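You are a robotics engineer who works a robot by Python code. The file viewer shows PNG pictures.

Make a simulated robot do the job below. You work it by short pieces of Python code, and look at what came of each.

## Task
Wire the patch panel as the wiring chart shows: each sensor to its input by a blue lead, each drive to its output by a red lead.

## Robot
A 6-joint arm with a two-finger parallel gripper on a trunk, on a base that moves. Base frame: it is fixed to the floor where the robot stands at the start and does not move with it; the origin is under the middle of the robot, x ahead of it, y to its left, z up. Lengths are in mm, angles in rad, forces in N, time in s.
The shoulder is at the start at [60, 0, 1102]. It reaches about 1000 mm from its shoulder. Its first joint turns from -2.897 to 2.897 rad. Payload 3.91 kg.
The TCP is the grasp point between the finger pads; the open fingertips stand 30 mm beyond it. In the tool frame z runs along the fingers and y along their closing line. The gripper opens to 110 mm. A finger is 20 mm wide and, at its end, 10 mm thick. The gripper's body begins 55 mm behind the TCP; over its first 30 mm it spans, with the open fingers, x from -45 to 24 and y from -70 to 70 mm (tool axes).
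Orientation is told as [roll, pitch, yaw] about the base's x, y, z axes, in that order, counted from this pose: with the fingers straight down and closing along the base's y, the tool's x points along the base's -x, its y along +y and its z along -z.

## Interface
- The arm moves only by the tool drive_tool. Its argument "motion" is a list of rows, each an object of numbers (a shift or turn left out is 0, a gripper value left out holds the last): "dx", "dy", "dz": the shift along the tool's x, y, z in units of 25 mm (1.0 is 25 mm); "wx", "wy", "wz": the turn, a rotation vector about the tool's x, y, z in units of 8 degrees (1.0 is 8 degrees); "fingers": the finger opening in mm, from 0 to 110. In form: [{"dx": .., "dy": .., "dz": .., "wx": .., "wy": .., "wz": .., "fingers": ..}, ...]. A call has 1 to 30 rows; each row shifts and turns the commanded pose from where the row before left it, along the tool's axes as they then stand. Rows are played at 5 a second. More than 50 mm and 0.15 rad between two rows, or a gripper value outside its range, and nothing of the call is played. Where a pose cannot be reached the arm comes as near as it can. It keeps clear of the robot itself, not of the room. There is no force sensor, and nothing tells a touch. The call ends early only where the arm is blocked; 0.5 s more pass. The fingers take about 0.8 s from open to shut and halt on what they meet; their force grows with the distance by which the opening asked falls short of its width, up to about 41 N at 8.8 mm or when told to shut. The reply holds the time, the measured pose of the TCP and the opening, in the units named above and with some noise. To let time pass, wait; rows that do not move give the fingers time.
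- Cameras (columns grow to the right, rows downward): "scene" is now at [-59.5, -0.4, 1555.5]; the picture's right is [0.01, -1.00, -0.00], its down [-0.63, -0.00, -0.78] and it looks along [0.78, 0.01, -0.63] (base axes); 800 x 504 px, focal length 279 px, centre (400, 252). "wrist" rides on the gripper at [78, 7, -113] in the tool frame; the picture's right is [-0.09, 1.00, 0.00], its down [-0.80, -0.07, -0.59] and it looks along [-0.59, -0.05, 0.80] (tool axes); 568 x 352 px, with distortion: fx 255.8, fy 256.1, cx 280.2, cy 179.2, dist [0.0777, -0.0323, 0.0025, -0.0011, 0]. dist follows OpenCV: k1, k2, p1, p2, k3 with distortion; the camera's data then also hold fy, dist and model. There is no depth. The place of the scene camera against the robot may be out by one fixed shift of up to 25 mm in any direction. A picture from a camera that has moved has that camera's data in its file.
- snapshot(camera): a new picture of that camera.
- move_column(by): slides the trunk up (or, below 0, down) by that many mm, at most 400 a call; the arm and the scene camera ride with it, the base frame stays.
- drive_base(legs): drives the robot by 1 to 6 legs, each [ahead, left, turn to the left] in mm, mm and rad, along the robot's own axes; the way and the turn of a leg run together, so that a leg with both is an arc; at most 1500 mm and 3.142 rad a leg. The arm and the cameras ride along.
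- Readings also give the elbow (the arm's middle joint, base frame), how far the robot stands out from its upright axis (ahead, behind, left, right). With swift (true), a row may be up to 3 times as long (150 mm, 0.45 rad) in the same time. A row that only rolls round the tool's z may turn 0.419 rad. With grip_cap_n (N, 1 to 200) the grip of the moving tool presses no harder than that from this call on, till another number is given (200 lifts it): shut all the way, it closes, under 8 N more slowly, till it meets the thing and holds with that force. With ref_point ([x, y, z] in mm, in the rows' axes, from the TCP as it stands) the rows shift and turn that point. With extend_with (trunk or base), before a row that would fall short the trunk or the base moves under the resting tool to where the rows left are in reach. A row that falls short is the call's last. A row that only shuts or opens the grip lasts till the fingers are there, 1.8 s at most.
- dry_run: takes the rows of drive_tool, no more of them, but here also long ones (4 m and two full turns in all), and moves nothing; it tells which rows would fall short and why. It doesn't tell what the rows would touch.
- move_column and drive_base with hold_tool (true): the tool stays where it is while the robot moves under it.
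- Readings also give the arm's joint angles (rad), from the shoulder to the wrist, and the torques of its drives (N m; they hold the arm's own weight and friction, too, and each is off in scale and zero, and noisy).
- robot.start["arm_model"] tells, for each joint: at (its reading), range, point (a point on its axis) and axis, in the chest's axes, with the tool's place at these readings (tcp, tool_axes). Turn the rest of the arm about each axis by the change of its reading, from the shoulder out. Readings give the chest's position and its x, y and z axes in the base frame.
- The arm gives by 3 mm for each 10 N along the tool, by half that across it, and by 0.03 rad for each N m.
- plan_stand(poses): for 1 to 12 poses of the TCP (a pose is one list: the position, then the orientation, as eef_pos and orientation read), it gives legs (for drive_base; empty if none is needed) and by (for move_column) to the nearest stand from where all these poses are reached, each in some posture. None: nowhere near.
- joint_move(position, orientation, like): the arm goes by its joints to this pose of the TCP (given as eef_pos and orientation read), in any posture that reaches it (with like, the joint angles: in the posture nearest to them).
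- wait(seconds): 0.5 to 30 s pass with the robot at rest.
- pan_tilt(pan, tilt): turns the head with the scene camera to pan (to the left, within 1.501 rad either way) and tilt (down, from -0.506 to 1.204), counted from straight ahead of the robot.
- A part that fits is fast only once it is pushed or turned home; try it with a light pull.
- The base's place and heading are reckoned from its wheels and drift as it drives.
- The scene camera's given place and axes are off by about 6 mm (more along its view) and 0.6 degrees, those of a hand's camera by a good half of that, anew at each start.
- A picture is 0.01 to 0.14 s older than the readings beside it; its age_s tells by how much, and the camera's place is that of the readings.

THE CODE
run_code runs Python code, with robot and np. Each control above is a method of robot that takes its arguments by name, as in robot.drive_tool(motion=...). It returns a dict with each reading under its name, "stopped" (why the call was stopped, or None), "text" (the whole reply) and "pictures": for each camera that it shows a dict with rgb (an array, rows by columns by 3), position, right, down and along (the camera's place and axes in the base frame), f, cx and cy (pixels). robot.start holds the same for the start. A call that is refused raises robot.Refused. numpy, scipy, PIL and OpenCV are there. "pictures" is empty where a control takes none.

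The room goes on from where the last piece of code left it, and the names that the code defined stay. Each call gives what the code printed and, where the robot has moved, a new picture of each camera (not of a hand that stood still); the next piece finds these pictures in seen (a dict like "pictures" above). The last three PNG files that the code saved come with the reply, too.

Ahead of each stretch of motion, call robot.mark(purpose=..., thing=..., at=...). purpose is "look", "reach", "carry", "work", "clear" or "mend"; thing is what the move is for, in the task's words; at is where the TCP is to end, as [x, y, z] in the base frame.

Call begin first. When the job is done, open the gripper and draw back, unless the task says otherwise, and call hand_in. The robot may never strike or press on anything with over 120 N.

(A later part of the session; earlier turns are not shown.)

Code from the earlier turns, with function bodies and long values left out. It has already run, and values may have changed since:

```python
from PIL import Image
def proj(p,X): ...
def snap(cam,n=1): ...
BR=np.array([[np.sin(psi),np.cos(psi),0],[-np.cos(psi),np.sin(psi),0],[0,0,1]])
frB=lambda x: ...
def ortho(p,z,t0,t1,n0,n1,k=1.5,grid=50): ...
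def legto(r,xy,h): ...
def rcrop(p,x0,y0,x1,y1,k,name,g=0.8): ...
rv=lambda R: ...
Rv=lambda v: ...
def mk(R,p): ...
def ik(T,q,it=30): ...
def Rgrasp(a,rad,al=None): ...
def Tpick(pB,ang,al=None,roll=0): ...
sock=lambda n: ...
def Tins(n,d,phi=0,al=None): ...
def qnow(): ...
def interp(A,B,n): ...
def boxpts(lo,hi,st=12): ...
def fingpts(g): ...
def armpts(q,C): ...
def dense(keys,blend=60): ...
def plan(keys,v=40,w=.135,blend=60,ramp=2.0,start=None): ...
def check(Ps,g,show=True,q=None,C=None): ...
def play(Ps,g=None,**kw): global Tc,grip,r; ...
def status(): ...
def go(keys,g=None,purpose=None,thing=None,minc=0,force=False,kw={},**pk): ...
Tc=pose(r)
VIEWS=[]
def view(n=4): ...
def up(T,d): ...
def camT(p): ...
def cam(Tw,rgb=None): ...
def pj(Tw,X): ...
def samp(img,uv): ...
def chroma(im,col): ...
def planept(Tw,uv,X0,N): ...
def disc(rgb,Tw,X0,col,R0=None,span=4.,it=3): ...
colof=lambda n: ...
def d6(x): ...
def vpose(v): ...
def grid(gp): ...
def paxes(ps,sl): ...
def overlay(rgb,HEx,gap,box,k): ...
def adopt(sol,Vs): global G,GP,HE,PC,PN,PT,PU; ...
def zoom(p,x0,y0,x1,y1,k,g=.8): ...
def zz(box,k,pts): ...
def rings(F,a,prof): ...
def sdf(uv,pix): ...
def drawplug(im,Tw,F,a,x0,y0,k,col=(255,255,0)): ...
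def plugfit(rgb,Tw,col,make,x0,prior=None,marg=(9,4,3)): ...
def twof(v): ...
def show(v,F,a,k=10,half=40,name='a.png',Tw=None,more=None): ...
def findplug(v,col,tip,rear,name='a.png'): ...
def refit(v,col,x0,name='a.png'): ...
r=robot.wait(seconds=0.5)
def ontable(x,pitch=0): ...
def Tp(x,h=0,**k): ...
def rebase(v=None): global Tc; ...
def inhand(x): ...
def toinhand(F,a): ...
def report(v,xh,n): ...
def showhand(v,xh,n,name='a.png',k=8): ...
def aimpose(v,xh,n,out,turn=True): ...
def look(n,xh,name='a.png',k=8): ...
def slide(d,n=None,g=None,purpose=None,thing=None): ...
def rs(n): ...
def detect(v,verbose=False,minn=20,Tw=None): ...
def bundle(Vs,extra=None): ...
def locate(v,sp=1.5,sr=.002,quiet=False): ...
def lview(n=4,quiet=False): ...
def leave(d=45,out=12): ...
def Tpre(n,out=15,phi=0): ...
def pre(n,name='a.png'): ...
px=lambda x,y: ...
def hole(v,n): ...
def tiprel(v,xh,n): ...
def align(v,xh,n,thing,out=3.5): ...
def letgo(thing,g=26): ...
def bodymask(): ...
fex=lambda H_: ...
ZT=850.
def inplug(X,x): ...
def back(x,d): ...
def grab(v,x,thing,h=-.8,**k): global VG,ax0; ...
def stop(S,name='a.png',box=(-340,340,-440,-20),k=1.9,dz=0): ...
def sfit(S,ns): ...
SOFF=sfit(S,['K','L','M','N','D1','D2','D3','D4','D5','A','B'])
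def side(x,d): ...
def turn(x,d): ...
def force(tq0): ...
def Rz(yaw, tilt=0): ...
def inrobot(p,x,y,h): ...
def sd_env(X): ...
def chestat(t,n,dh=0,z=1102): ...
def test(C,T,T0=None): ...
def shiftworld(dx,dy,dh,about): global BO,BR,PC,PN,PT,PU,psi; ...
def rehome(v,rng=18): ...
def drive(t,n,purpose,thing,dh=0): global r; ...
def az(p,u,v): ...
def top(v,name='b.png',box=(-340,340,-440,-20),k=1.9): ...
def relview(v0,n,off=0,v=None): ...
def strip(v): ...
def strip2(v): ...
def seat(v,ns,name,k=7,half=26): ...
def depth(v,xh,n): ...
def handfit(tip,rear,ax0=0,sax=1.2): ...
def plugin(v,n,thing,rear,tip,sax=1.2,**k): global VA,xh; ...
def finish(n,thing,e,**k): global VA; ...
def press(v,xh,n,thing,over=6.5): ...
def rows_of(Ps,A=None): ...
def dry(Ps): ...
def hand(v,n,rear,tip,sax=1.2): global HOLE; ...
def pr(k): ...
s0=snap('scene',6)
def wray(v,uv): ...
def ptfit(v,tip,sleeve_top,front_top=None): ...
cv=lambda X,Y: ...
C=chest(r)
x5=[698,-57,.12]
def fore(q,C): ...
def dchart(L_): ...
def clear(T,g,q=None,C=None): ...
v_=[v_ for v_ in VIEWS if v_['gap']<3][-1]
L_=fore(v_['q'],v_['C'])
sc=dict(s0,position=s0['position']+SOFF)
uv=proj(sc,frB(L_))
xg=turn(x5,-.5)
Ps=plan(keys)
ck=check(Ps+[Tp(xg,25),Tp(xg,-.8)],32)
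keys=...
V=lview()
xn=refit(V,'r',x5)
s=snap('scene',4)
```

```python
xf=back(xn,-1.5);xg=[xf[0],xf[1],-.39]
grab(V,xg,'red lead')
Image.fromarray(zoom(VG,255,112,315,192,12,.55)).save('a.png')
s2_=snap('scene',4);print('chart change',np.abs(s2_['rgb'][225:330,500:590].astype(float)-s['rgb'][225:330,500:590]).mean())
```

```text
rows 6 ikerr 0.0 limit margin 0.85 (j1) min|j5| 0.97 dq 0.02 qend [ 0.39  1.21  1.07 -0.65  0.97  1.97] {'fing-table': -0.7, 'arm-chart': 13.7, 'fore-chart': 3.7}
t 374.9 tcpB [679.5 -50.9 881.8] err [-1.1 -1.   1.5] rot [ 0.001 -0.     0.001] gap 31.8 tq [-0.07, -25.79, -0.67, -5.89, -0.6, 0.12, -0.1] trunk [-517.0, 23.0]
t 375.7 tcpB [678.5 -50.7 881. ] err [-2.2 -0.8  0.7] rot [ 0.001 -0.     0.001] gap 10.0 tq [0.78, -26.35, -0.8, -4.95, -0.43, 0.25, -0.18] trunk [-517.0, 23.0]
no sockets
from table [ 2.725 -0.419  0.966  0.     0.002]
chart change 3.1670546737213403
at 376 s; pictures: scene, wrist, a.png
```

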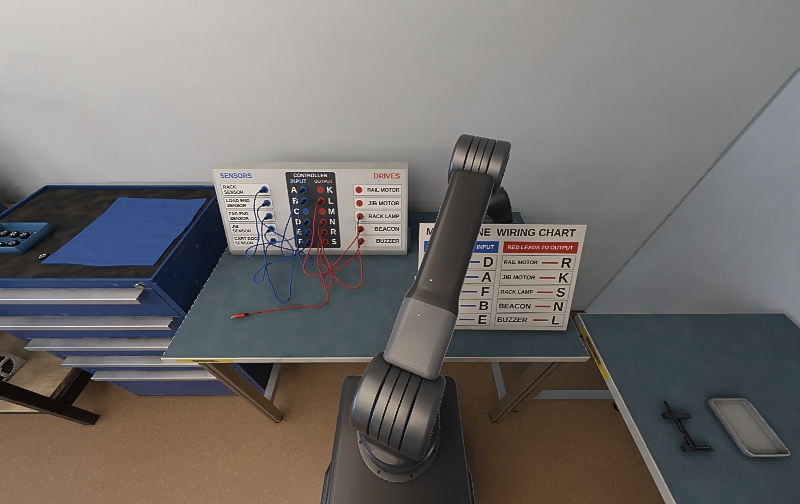

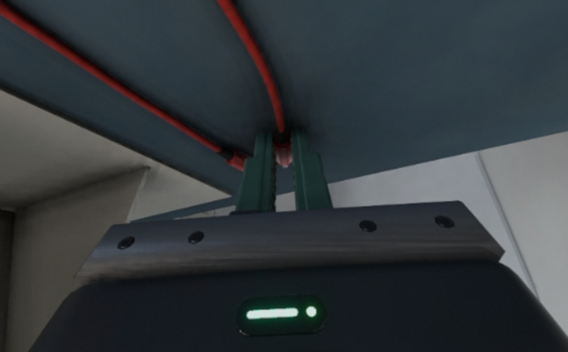

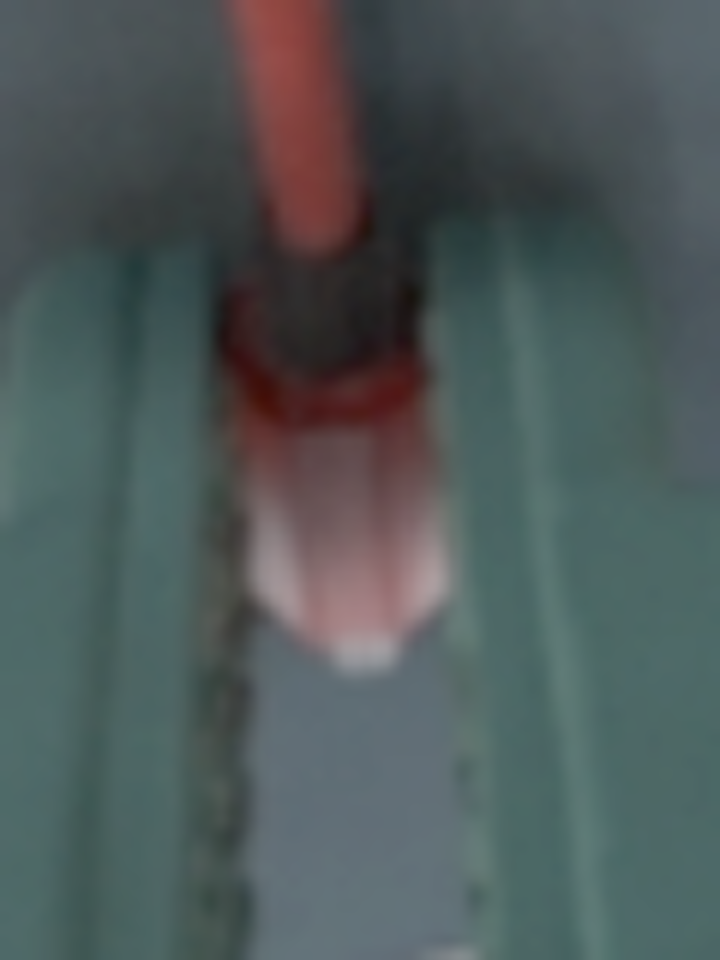

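```python
ax0=4.4
k1=[(mk(Tc[:3,:3],Tc[:3,3]+BR@[-5,12,110]),50),(mk(Rz(.2,.5),frB([620,-5,1190])),70),(mk(Rz(1.0,.6),frB([530,0,1390])),60),mk(Rz(np.pi/2,.7),frB([440,-35,1480]))]
P1=plan(k1,v=32,w=.125);ck=check(P1,12);dry(P1)
k2=[(mk(Rz(np.pi/2,.7),frB([268,-45,1480])),70),(mk(Rz(np.pi/2,.48),frB([255,-222,1410])),35),(mk(Rz(np.pi/2,.45),frB([235,-232,1345])),35),(mk(Rz(np.pi/2,.55),frB([110,-215,1210])),60),(Tpre('K',75,.35),30),Tpre('K',20,.35)]
P2=plan(k2,v=31,w=.125,start=P1[-1]);ck2=check(P2,12,q=ck['Q'][-1]);print(ck2['Q'][:,1].min());dry(P1[::4]+P2)
```

```text
rows 24 ikerr 0.0 limit margin 0.64 (j4) min|j5| 0.97 dq 0.13 qend [ 0.2   0.35  0.74  0.13  1.36 -0.18] {'fing-table': 10.4, 'arm-chart': 19.3, 'fore-chart': 10.5}
every row is in reach
rows 29 ikerr 0.0 limit margin 0.62 (j4) min|j5| 0.85 dq 0.13 qend [-0.43  0.73  1.07  0.25  1.12  0.49] {}
-0.10052877518832186
every row is in reach
at 376 s; pictures: scene, wrist
```

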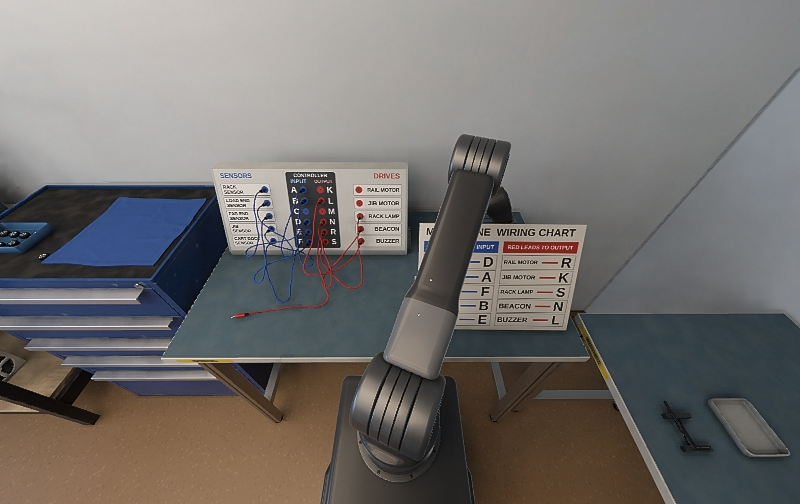

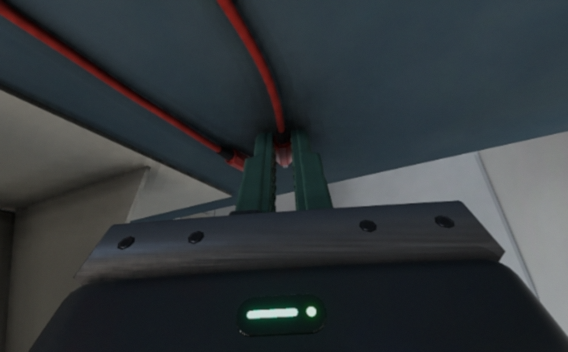

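```python
go(k1,purpose='carry',thing='red lead',v=32,w=.125,minc=-2)
Vw3=view(4)
assert abs(r['finger_gap']-9.9)<1
go(k2,purpose='carry',thing='red lead',v=31,w=.125,minc=-2)
V=pre('K')
Image.fromarray(np.concatenate([zoom(Vw3,255,112,315,192,12,.8),zoom(V,255,112,315,192,12,.7)],1)).save('a.png')
s=snap('scene',4);Image.fromarray(s['rgb'][130:390,180:480]).resize((1200,1040),Image.LANCZOS).save('c.png')
```

```text
rows 24 ikerr 0.0 limit margin 0.64 (j4) min|j5| 0.97 dq 0.13 qend [ 0.2   0.35  0.74  0.13  1.36 -0.18] {'fing-table': 10.4, 'arm-chart': 19.3, 'fore-chart': 10.5}
t 381.7 tcpB [ 439.7  -36.7 1479.7] err [-0.3 -1.7 -0.3] rot [-0.001 -0.003  0.006] gap 9.9 tq [0.24, -15.21, -0.66, -9.76, -0.62, -0.54, -0.14] trunk [-517.0, 23.0]
rows 29 ikerr 0.0 limit margin 0.62 (j4) min|j5| 0.85 dq 0.13 qend [-0.43  0.73  1.07  0.26  1.12  0.49] {}
t 388.6 tcpB [  41.4  -11.1 1109.6] err [ 0.4 -0.2 -1. ] rot [-0.002  0.002 -0.002] gap 9.9 tq [0.3, -23.43, -0.65, -8.54, -0.49, -0.05, -0.13] trunk [-517.0, 23.0]
locate {'S1': 34, 'S2': 34, 'S3': 34, 'S4': 36, 'A': 27, 'B': 34, 'C': 48, 'D': 30, 'E': 25, 'F': 23, 'K': 25, 'M': 35, 'N': 25, 'D2': 48, 'D3': 33, 'D4': 33, 'D5': 30} shift [ 2.21 -0.66  2.07] [ 0.001 -0.     0.002] res 0.31
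at 389 s; pictures: scene, wrist, a.png, c.png
```

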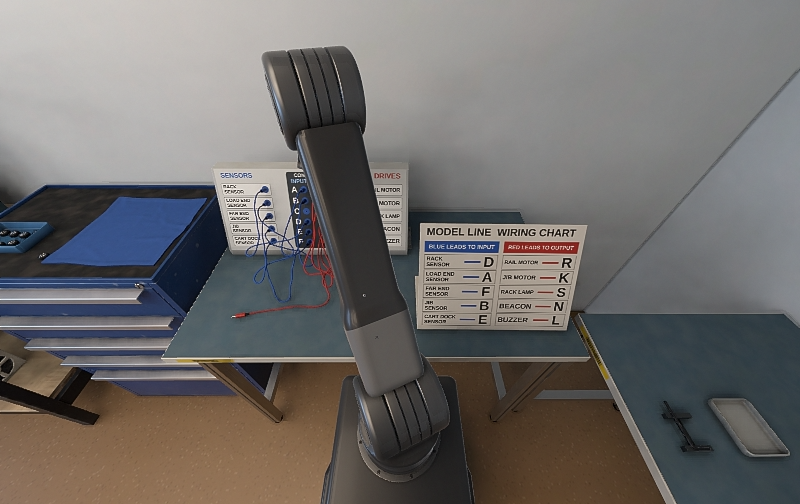

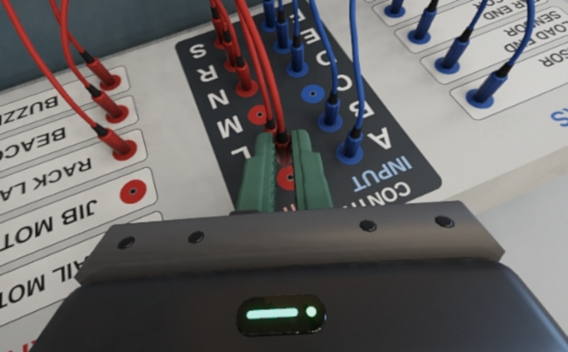

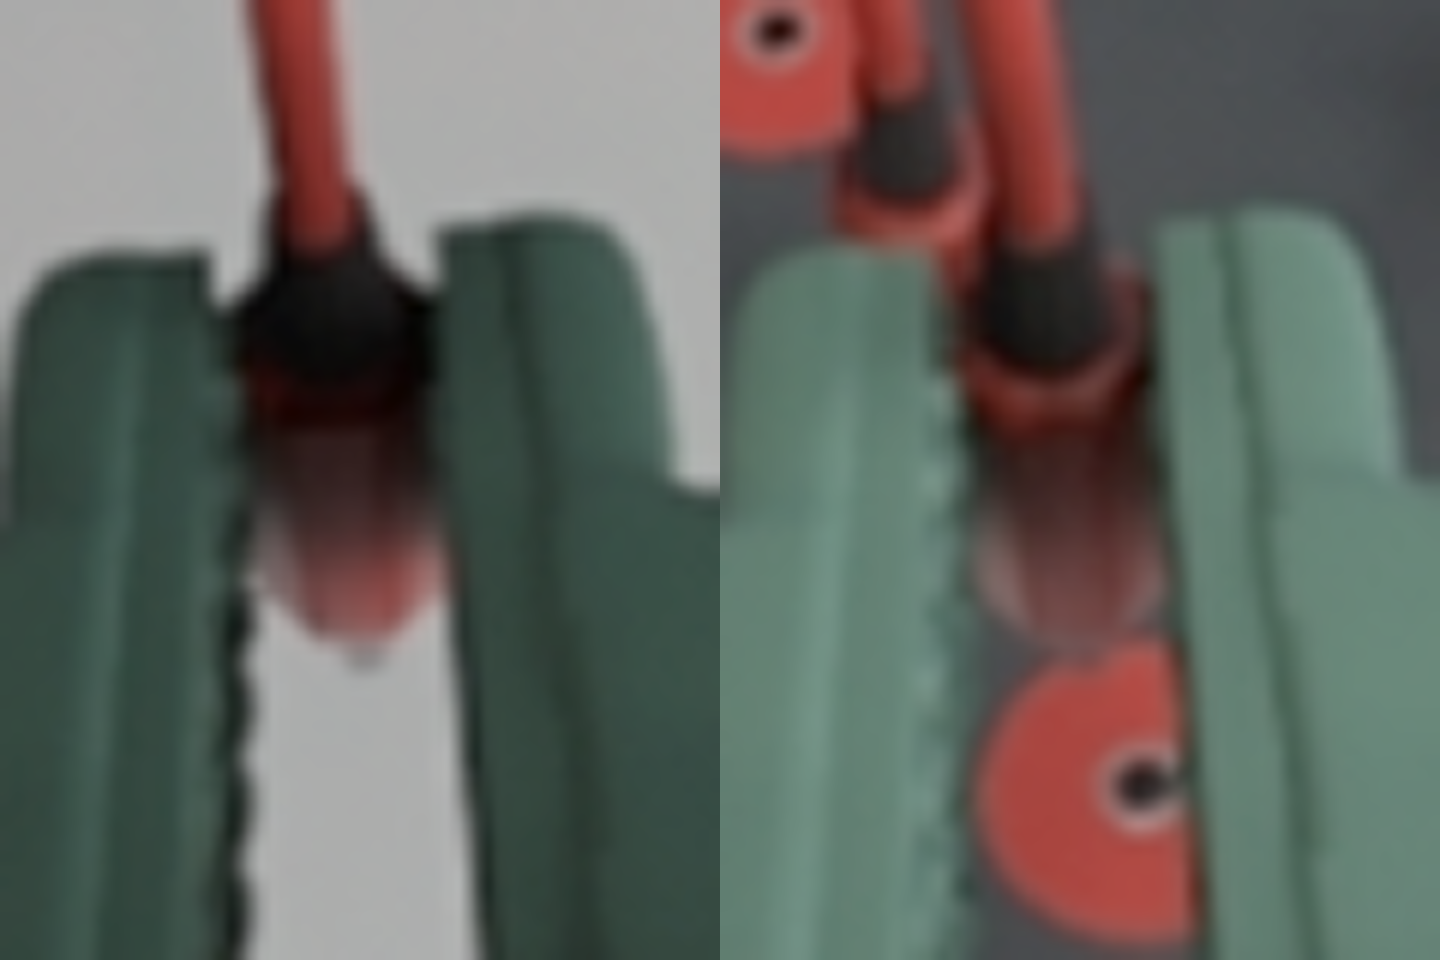

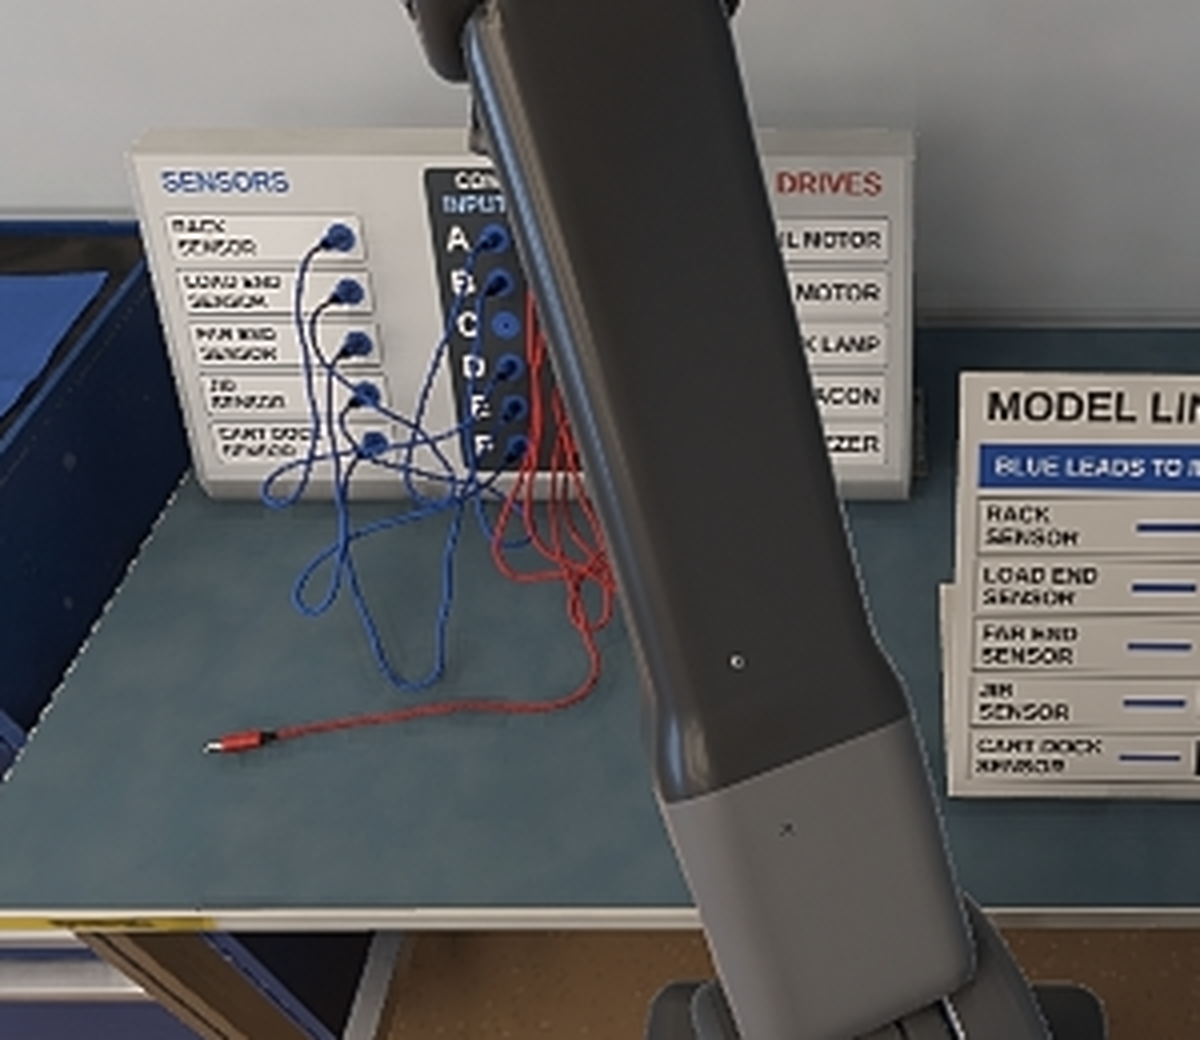

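```python
HOLE=(421,785)
plugin(V,'K','red lead',(328,377),(366,672))
s=snap('scene',4);o=ortho(s,ZT+4,-250,400,-430,-20,2);Image.fromarray(o).save('c.png')
```

```text
in hand [ 4.471 -0.404 -0.582 -0.041 -0.006] [ 0.   0.   0.  -0.   0.1  0. ]
hole [290.099 176.841] model [289.718 177.065] contrast 65
tip rel. socket (t,u,out) [ 2.09 -2.07 17.42] axis [-0.011 -0.041 -0.999]
rows 4 ikerr 0.0 limit margin 0.89 (j4) min|j5| 1.06 dq 0.02 qend [-0.43  0.74  1.08  0.24  1.06  0.49] {'fing-plugs': 24.0}
t 390.1 tcpB [  39.1    0.3 1105.9] err [-1.3  2.   0.4] rot [ 0.001 -0.003  0.001] gap 9.9 tq [-0.15, -23.01, -0.78, -8.75, -0.63, -0.02, -0.09] trunk [-517.0, 23.0]
aligned [ 0.36 -0.2   5.19] (14, 0.12)
pressed [ -0.14  -0.47 -15.02] depth -13.9 (13, 0.09) N 15.7
pulled 10.2 [ -0.09  -0.36 -14.93] depth -14.1 N -4.3 (13, 0.11)
HOLDS
at 393 s; pictures: scene, wrist, a.png, b.png, c.png
```

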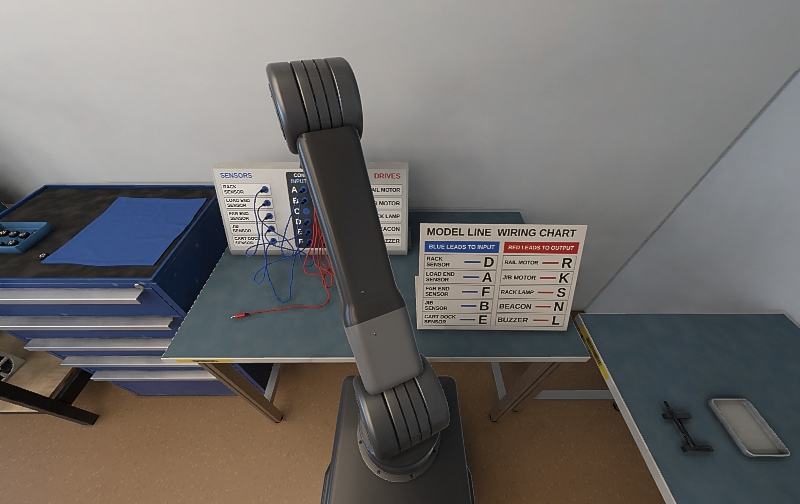

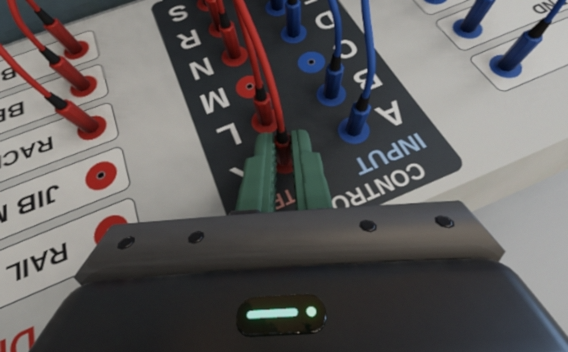

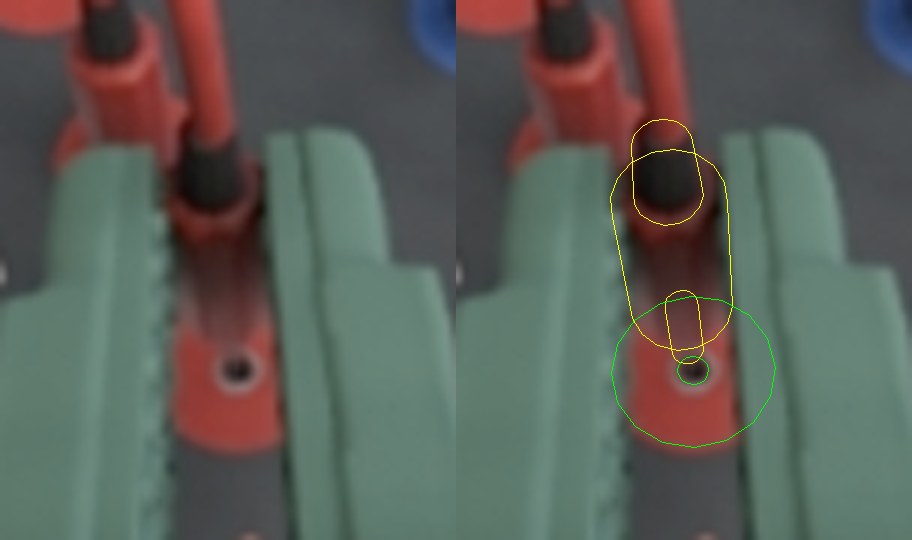

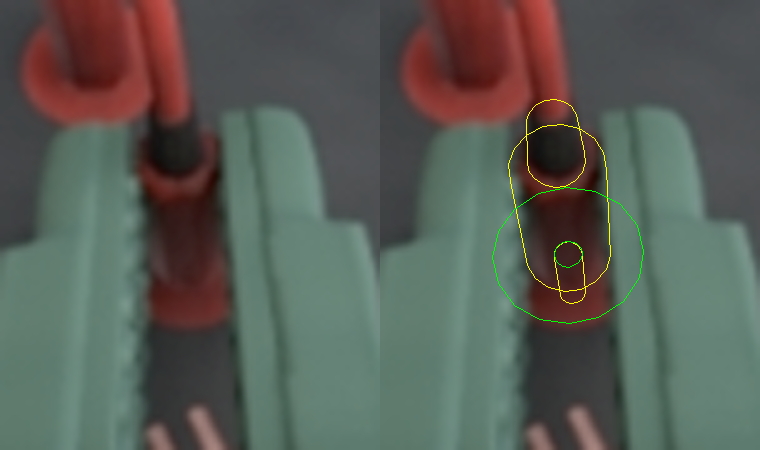

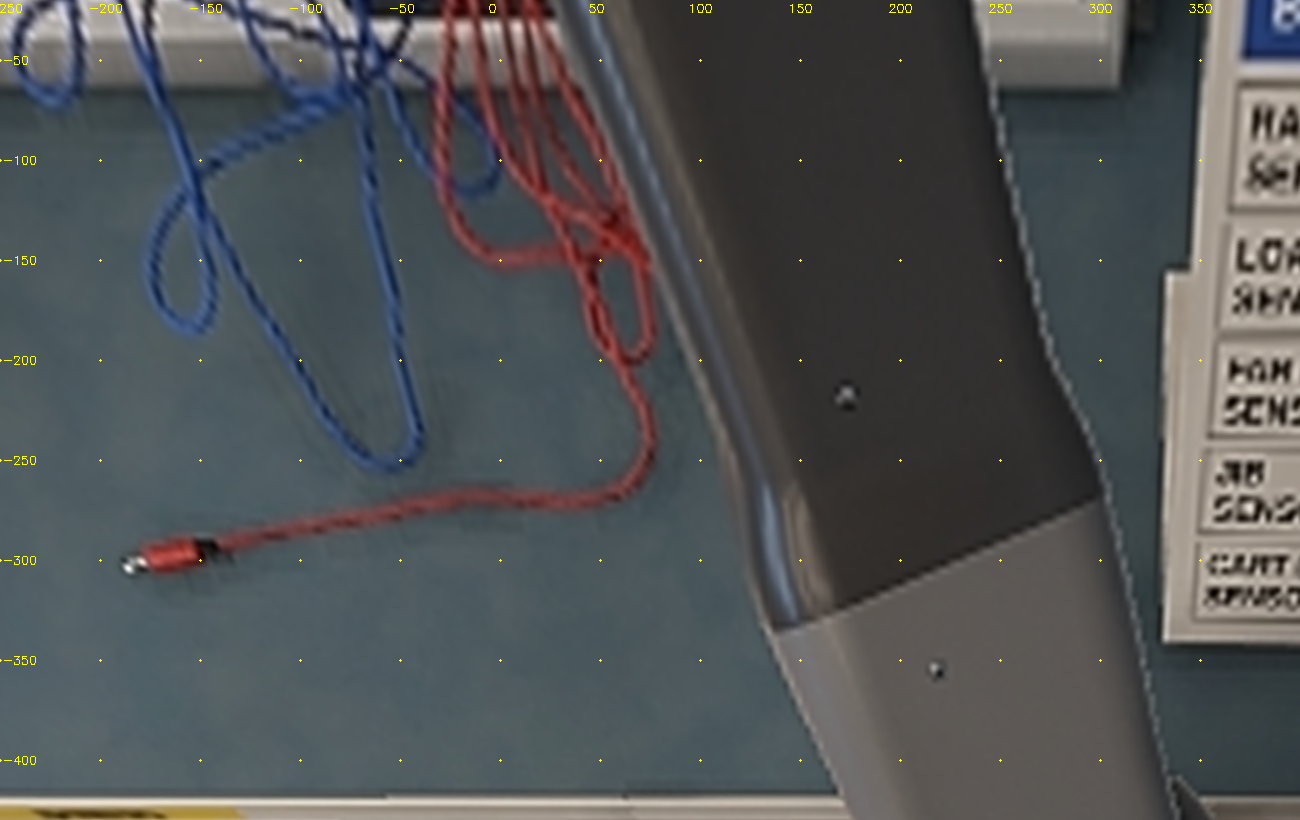

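```python
letgo('red lead',24)
keys=[(leave(),20),(mk(Rz(1.0,.45),frB([110,-170,1130])),70),Tp([190,-250,-.35],90)]
go(keys,purpose='reach',thing='red lead',minc=-1)
V=lview();top(V,'b.png',(100,380,-400,-130),4.2)
```

```text
rows 18 ikerr 0.0 limit margin 0.23 (j5) min|j5| 0.90 dq 0.24 qend [-0.63  0.71  1.81 -0.32  1.09  2.77] {'fing-panel': 18.3, 'fing-plugs': 6.5}
t 397.5 tcpB [ 174.6 -243.   972.6] err [-1.7  2.   1.5] rot [ 0.003 -0.002 -0.002] gap 23.8 tq [-0.04, -18.36, -0.71, -3.51, -0.59, 0.64, -0.16] trunk [-517.0, 23.0]
no sockets
at 397 s; pictures: scene, wrist, b.png
```

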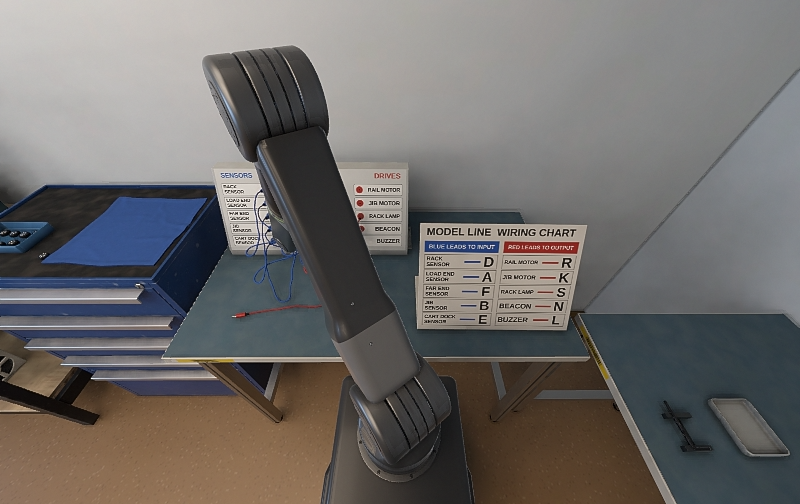

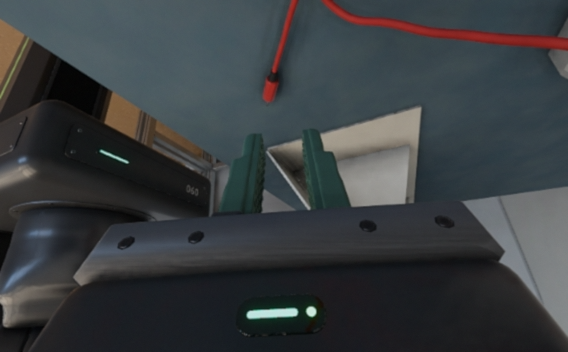

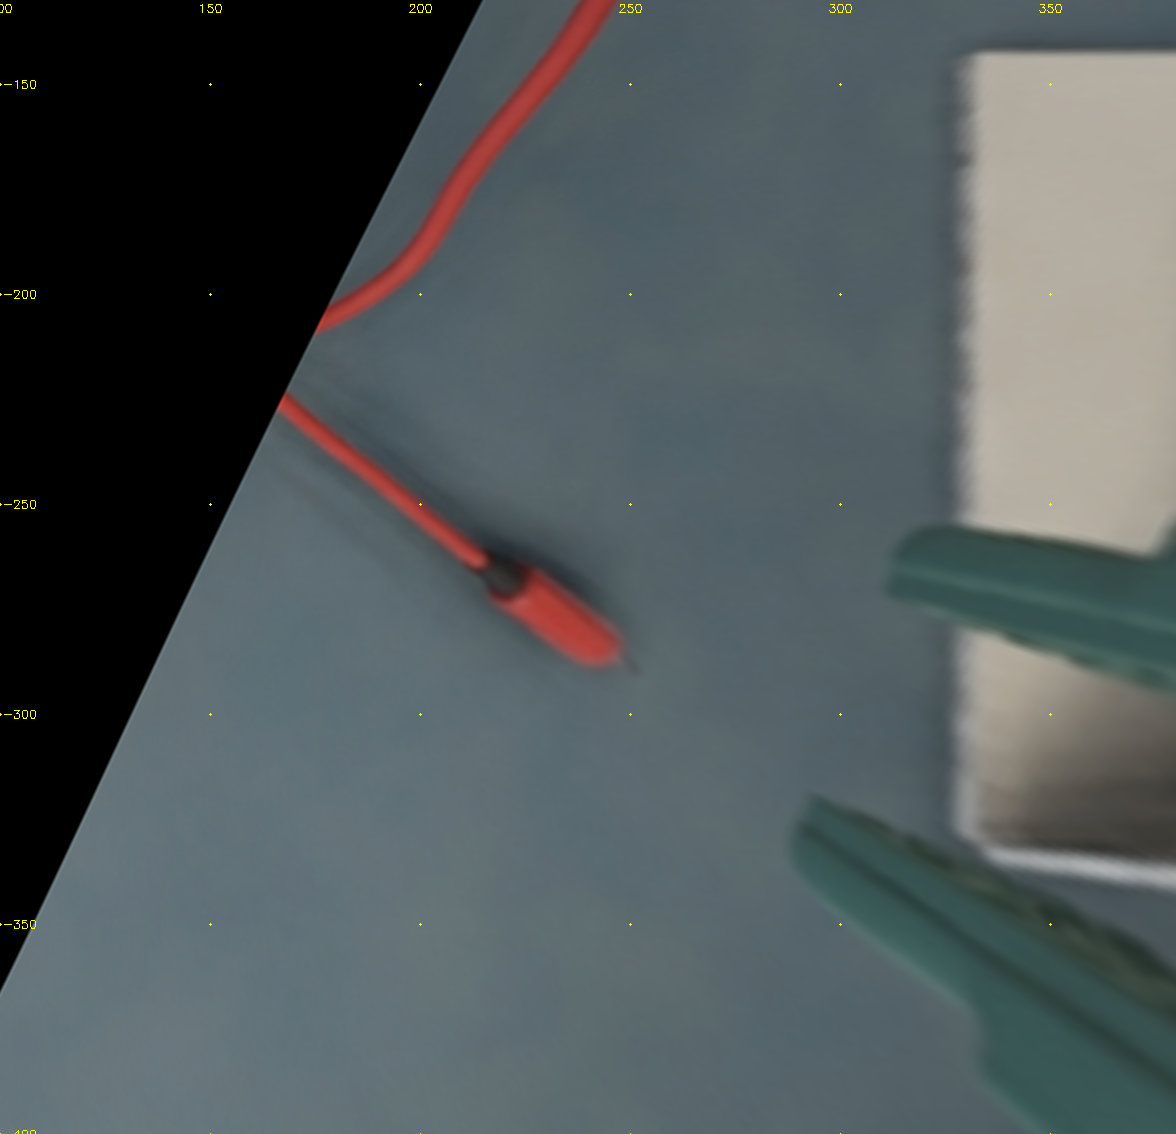

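```python
xn=refit(V,'r',[229,-275,-.62])
for da,ro in ((0,0),(0,-.04),(.08,-.03),(.12,0),(.12,-.03)):
    x=turn(xn,da);Ps=plan([(Tp(x,45,roll=ro),20),Tp(x,-.8,roll=ro)]);print(da,ro,end=' ');check(Ps,24)
```

```text
plug [ 228.893 -274.624   -0.618] from [ 229.   -275.     -0.62] rms 0.171
0 0 rows 5 ikerr 0.0 limit margin 0.06 (j5) min|j5| 0.87 dq 0.07 qend [-0.53  0.91  1.86 -0.27  0.87  2.94] {'fing-table': -0.7}
0 -0.04 rows 6 ikerr 0.0 limit margin 0.12 (j5) min|j5| 0.90 dq 0.06 qend [-0.51  0.91  1.84 -0.24  0.9   2.88] {'fing-table': -1.5}
0.08 -0.03 rows 5 ikerr 0.0 limit margin 0.13 (j5) min|j5| 0.87 dq 0.08 qend [-0.53  0.91  1.87 -0.29  0.87  2.87] {'fing-table': -1.3}
0.12 0 rows 5 ikerr 0.0 limit margin 0.09 (j5) min|j5| 0.84 dq 0.09 qend [-0.55  0.9   1.9  -0.34  0.84  2.91] {'fing-table': -0.7}
0.12 -0.03 rows 5 ikerr 0.0 limit margin 0.14 (j5) min|j5| 0.85 dq 0.08 qend [-0.54  0.91  1.88 -0.31  0.85  2.86] {'fing-table': -1.3}
at 397 s; pictures: a.png
```

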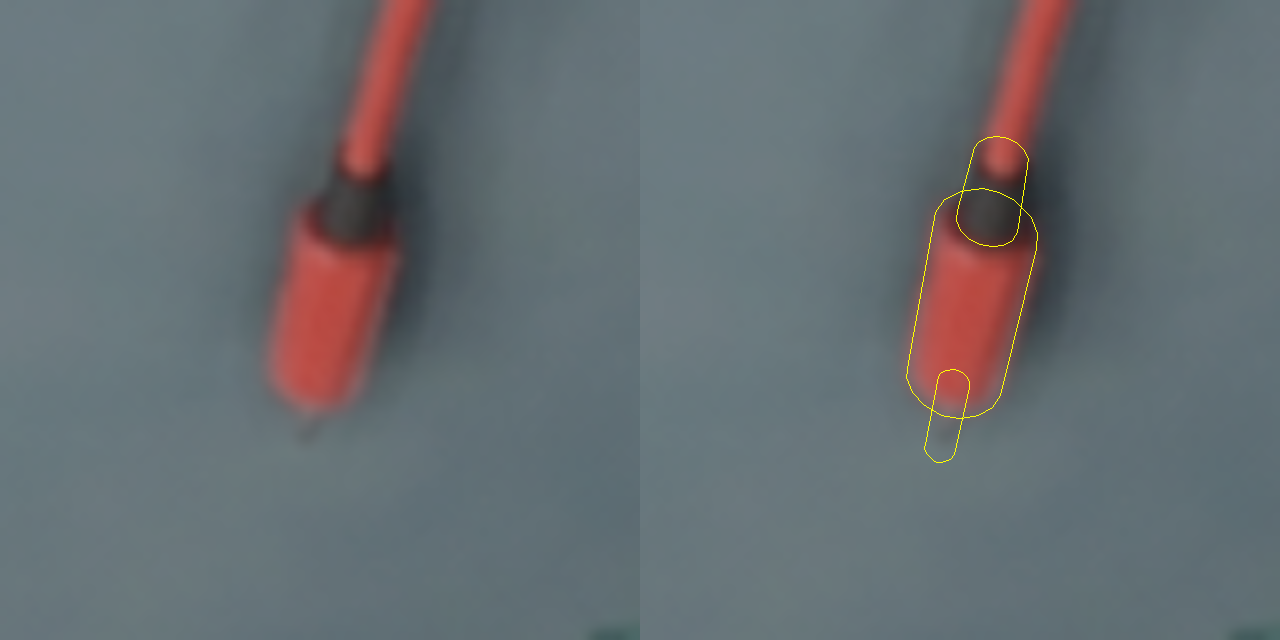

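```python
go([Tp(xn,45)],purpose='reach',thing='red lead',v=22,minc=-1,ramp=1.5)
V=lview();x2=refit(V,'r',xn,'b.png')
assert np.hypot(*(x2-xn)[:2])<5
xn=x2;grab(V,xn,'red lead')
keys=[(up(Tc,110),50),(mk(Rz(.6,.55),frB([190,-200,1090])),70),(Tpre('D2',65),30),Tpre('D2',15)]
go(keys,purpose='carry',thing='red lead',v=28,w=.12,minc=-2)
V=pre('D2')
Image.fromarray(np.concatenate([zoom(VG,255,112,315,192,12,.65),zoom(V,255,112,315,192,12,.7)],1)).save('a.png')
```

```text
rows 5 ikerr 0.0 limit margin 0.10 (j5) min|j5| 0.98 dq 0.04 qend [-0.53  0.79  1.86 -0.25  0.98  2.91] {}
t 399.0 tcpB [ 217.  -267.3  931.4] err [-0.1 -1.1  5.3] rot [ 0.002 -0.007 -0.   ] gap 23.8 tq [0.44, -17.65, -0.71, -2.39, -0.37, 0.75, -0.09] trunk [-517.0, 23.0]
no sockets
plug [ 229.673 -276.438   -0.639] from [ 228.893 -274.624   -0.618] rms 0.221
rows 5 ikerr 0.0 limit margin 0.05 (j5) min|j5| 0.88 dq 0.04 qend [-0.52  0.91  1.86 -0.26  0.88  2.95] {'fing-table': -0.7}
t 400.2 tcpB [ 216.2 -268.   882. ] err [-1.8 -0.2  1.7] rot [ 0.    -0.    -0.001] gap 23.8 tq [0.55, -15.07, -0.74, -0.7, 0.32, -0.2, -0.13] trunk [-517.0, 23.0]
t 401.0 tcpB [ 218.  -267.1  880.8] err [-0.   0.7  0.5] rot [ 0.     0.005 -0.003] gap 9.9 tq [-0.29, -16.08, -0.75, -0.63, 0.52, -0.26, -0.13] trunk [-517.0, 23.0]
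no sockets
from table [ 0.583 -0.08  -0.819  0.005 -0.003]
rows 26 ikerr 0.0 limit margin 0.05 (j5) min|j5| 0.87 dq 0.20 qend [-0.35  0.73  1.23 -0.03  1.1   0.35] {'fing-table': 9.1}
t 406.6 tcpB [ 155.3  -23.8 1066.6] err [ 0.2 -0.9 -4.2] rot [0.003 0.002 0.006] gap 9.8 tq [-0.22, -22.61, -0.76, -7.65, -0.87, 0.03, -0.08] trunk [-517.0, 23.0]
locate {'A': 26, 'B': 23, 'C': 26, 'D': 32, 'E': 31, 'F': 28, 'L': 36, 'M': 48, 'N': 27, 'R': 29, 'S': 32, 'D2': 29, 'D4': 25} shift [ 1.21 -0.72  1.94] [-0.001  0.001  0.001] res 0.24
at 407 s; pictures: scene, wrist, b.png, a.png
```

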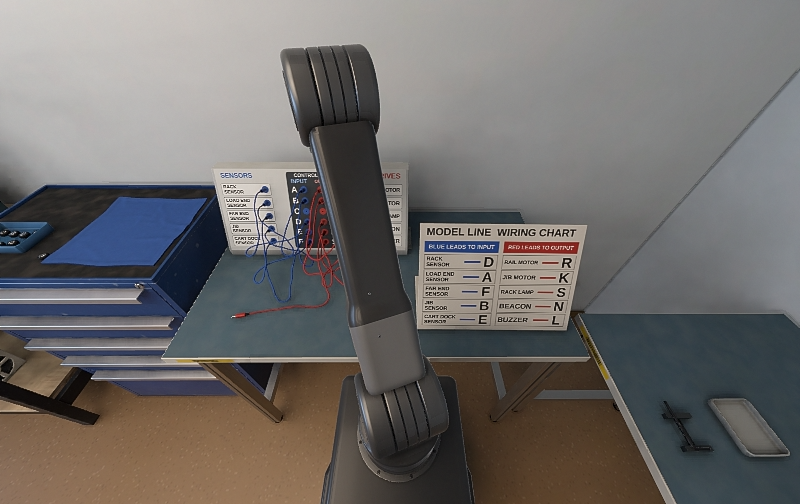

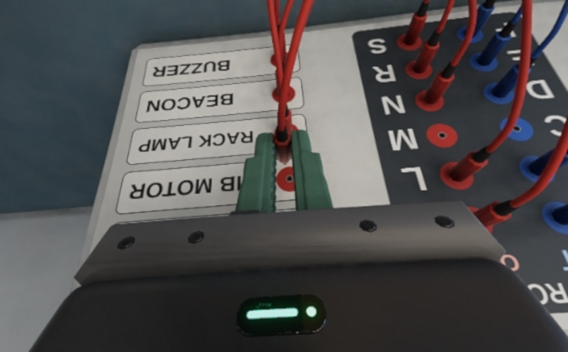

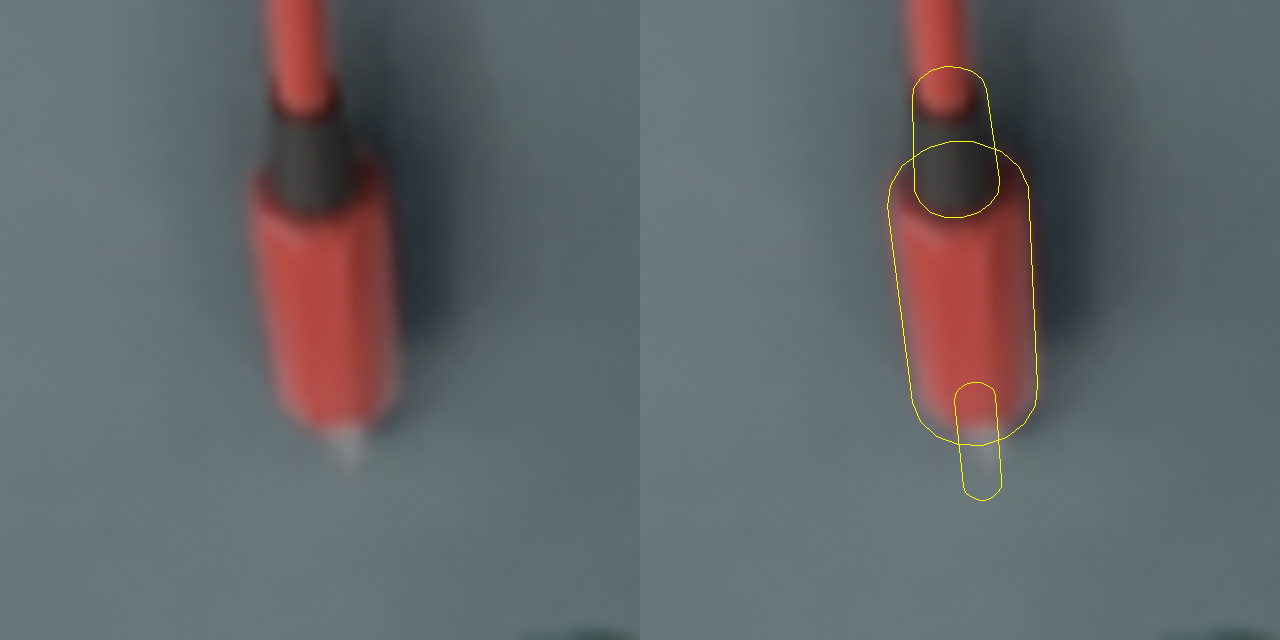

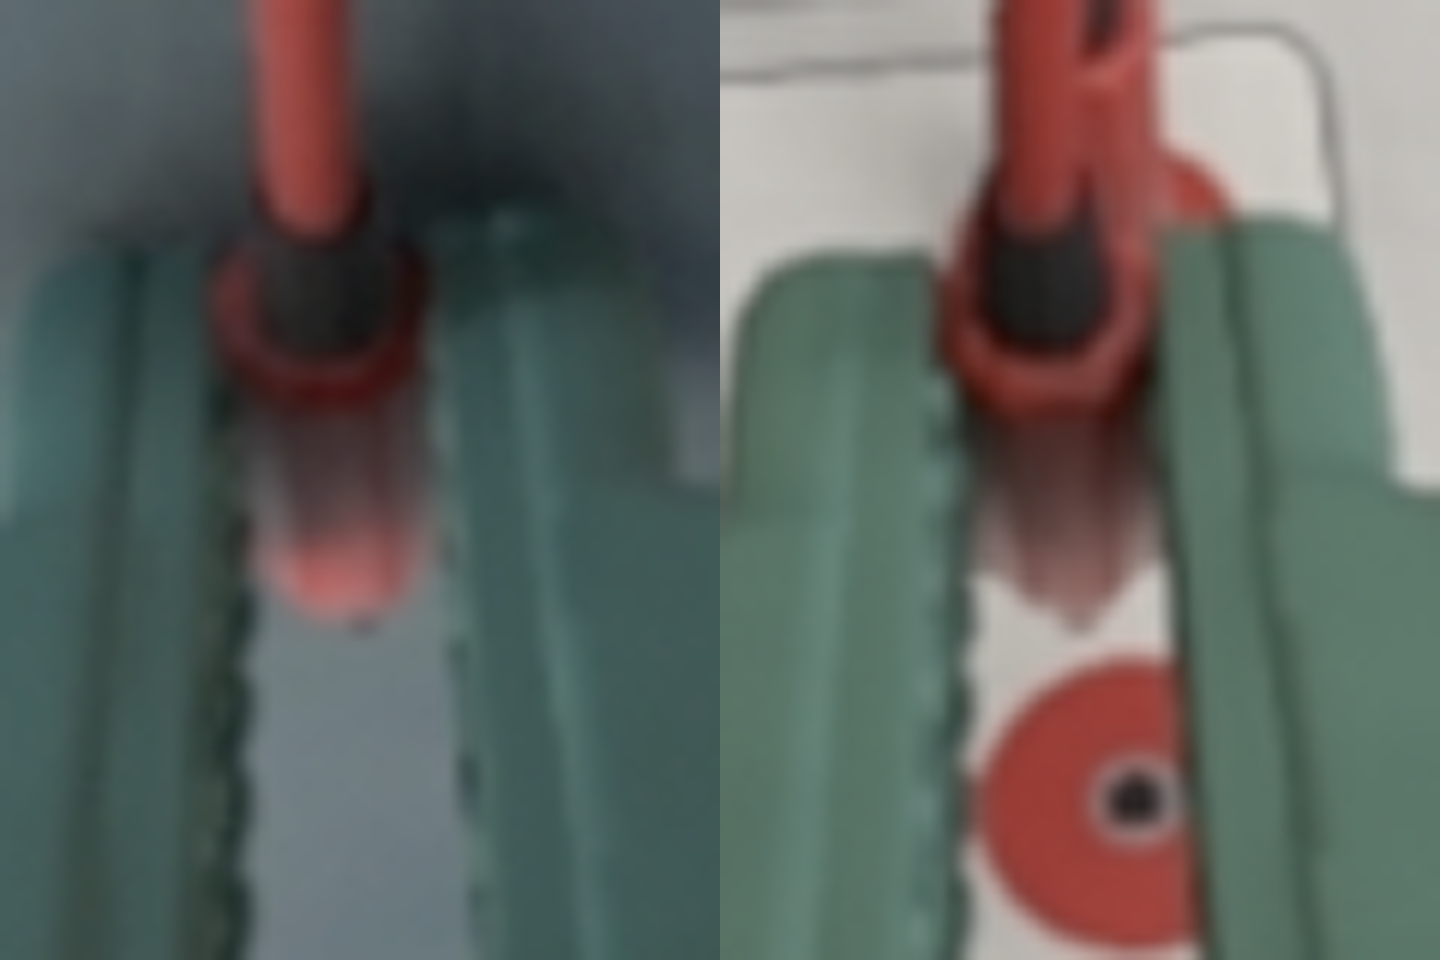

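```python
HOLE=(415,800);ax0=0.
plugin(V,'D2','red lead',(324,354),(360,635),sax=1.0)
s=snap('scene',4);o=ortho(s,ZT+4,-280,150,-430,-100,3);Image.fromarray(o).save('c.png')
```

```text
in hand [ 0.747  0.033 -0.61  -0.083 -0.009] [ 0.  -0.  -0.  -0.3  0.7  0.8]
hole [289.051 178.21 ] model [289.079 178.464] contrast 60
tip rel. socket (t,u,out) [ 2.18 -5.51 15.58] axis [ 0.016 -0.088 -0.996]
rows 3 ikerr 0.0 limit margin 0.92 (j4) min|j5| 0.98 dq 0.06 qend [-0.35  0.71  1.28 -0.06  0.98  0.36] {'fing-panel': 24.5}
t 407.5 tcpB [ 154.   -14.4 1065.3] err [-1.   1.8 -0.4] rot [-0.006 -0.006 -0.001] gap 9.8 tq [0.75, -22.24, -0.67, -7.48, -0.7, -0.12, -0.17] trunk [-517.0, 23.0]
aligned [-0.47  0.    5.08] (11, 0.14)
pressed [ -0.01  -0.52 -15.75] depth -14.5 (10, 0.12) N 13.3
pulled 9.5 [  0.1   -0.39 -15.55] depth -14.6 N -8.1 (10, 0.13)
HOLDS
at 410 s; pictures: scene, wrist, a.png, b.png, c.png
```

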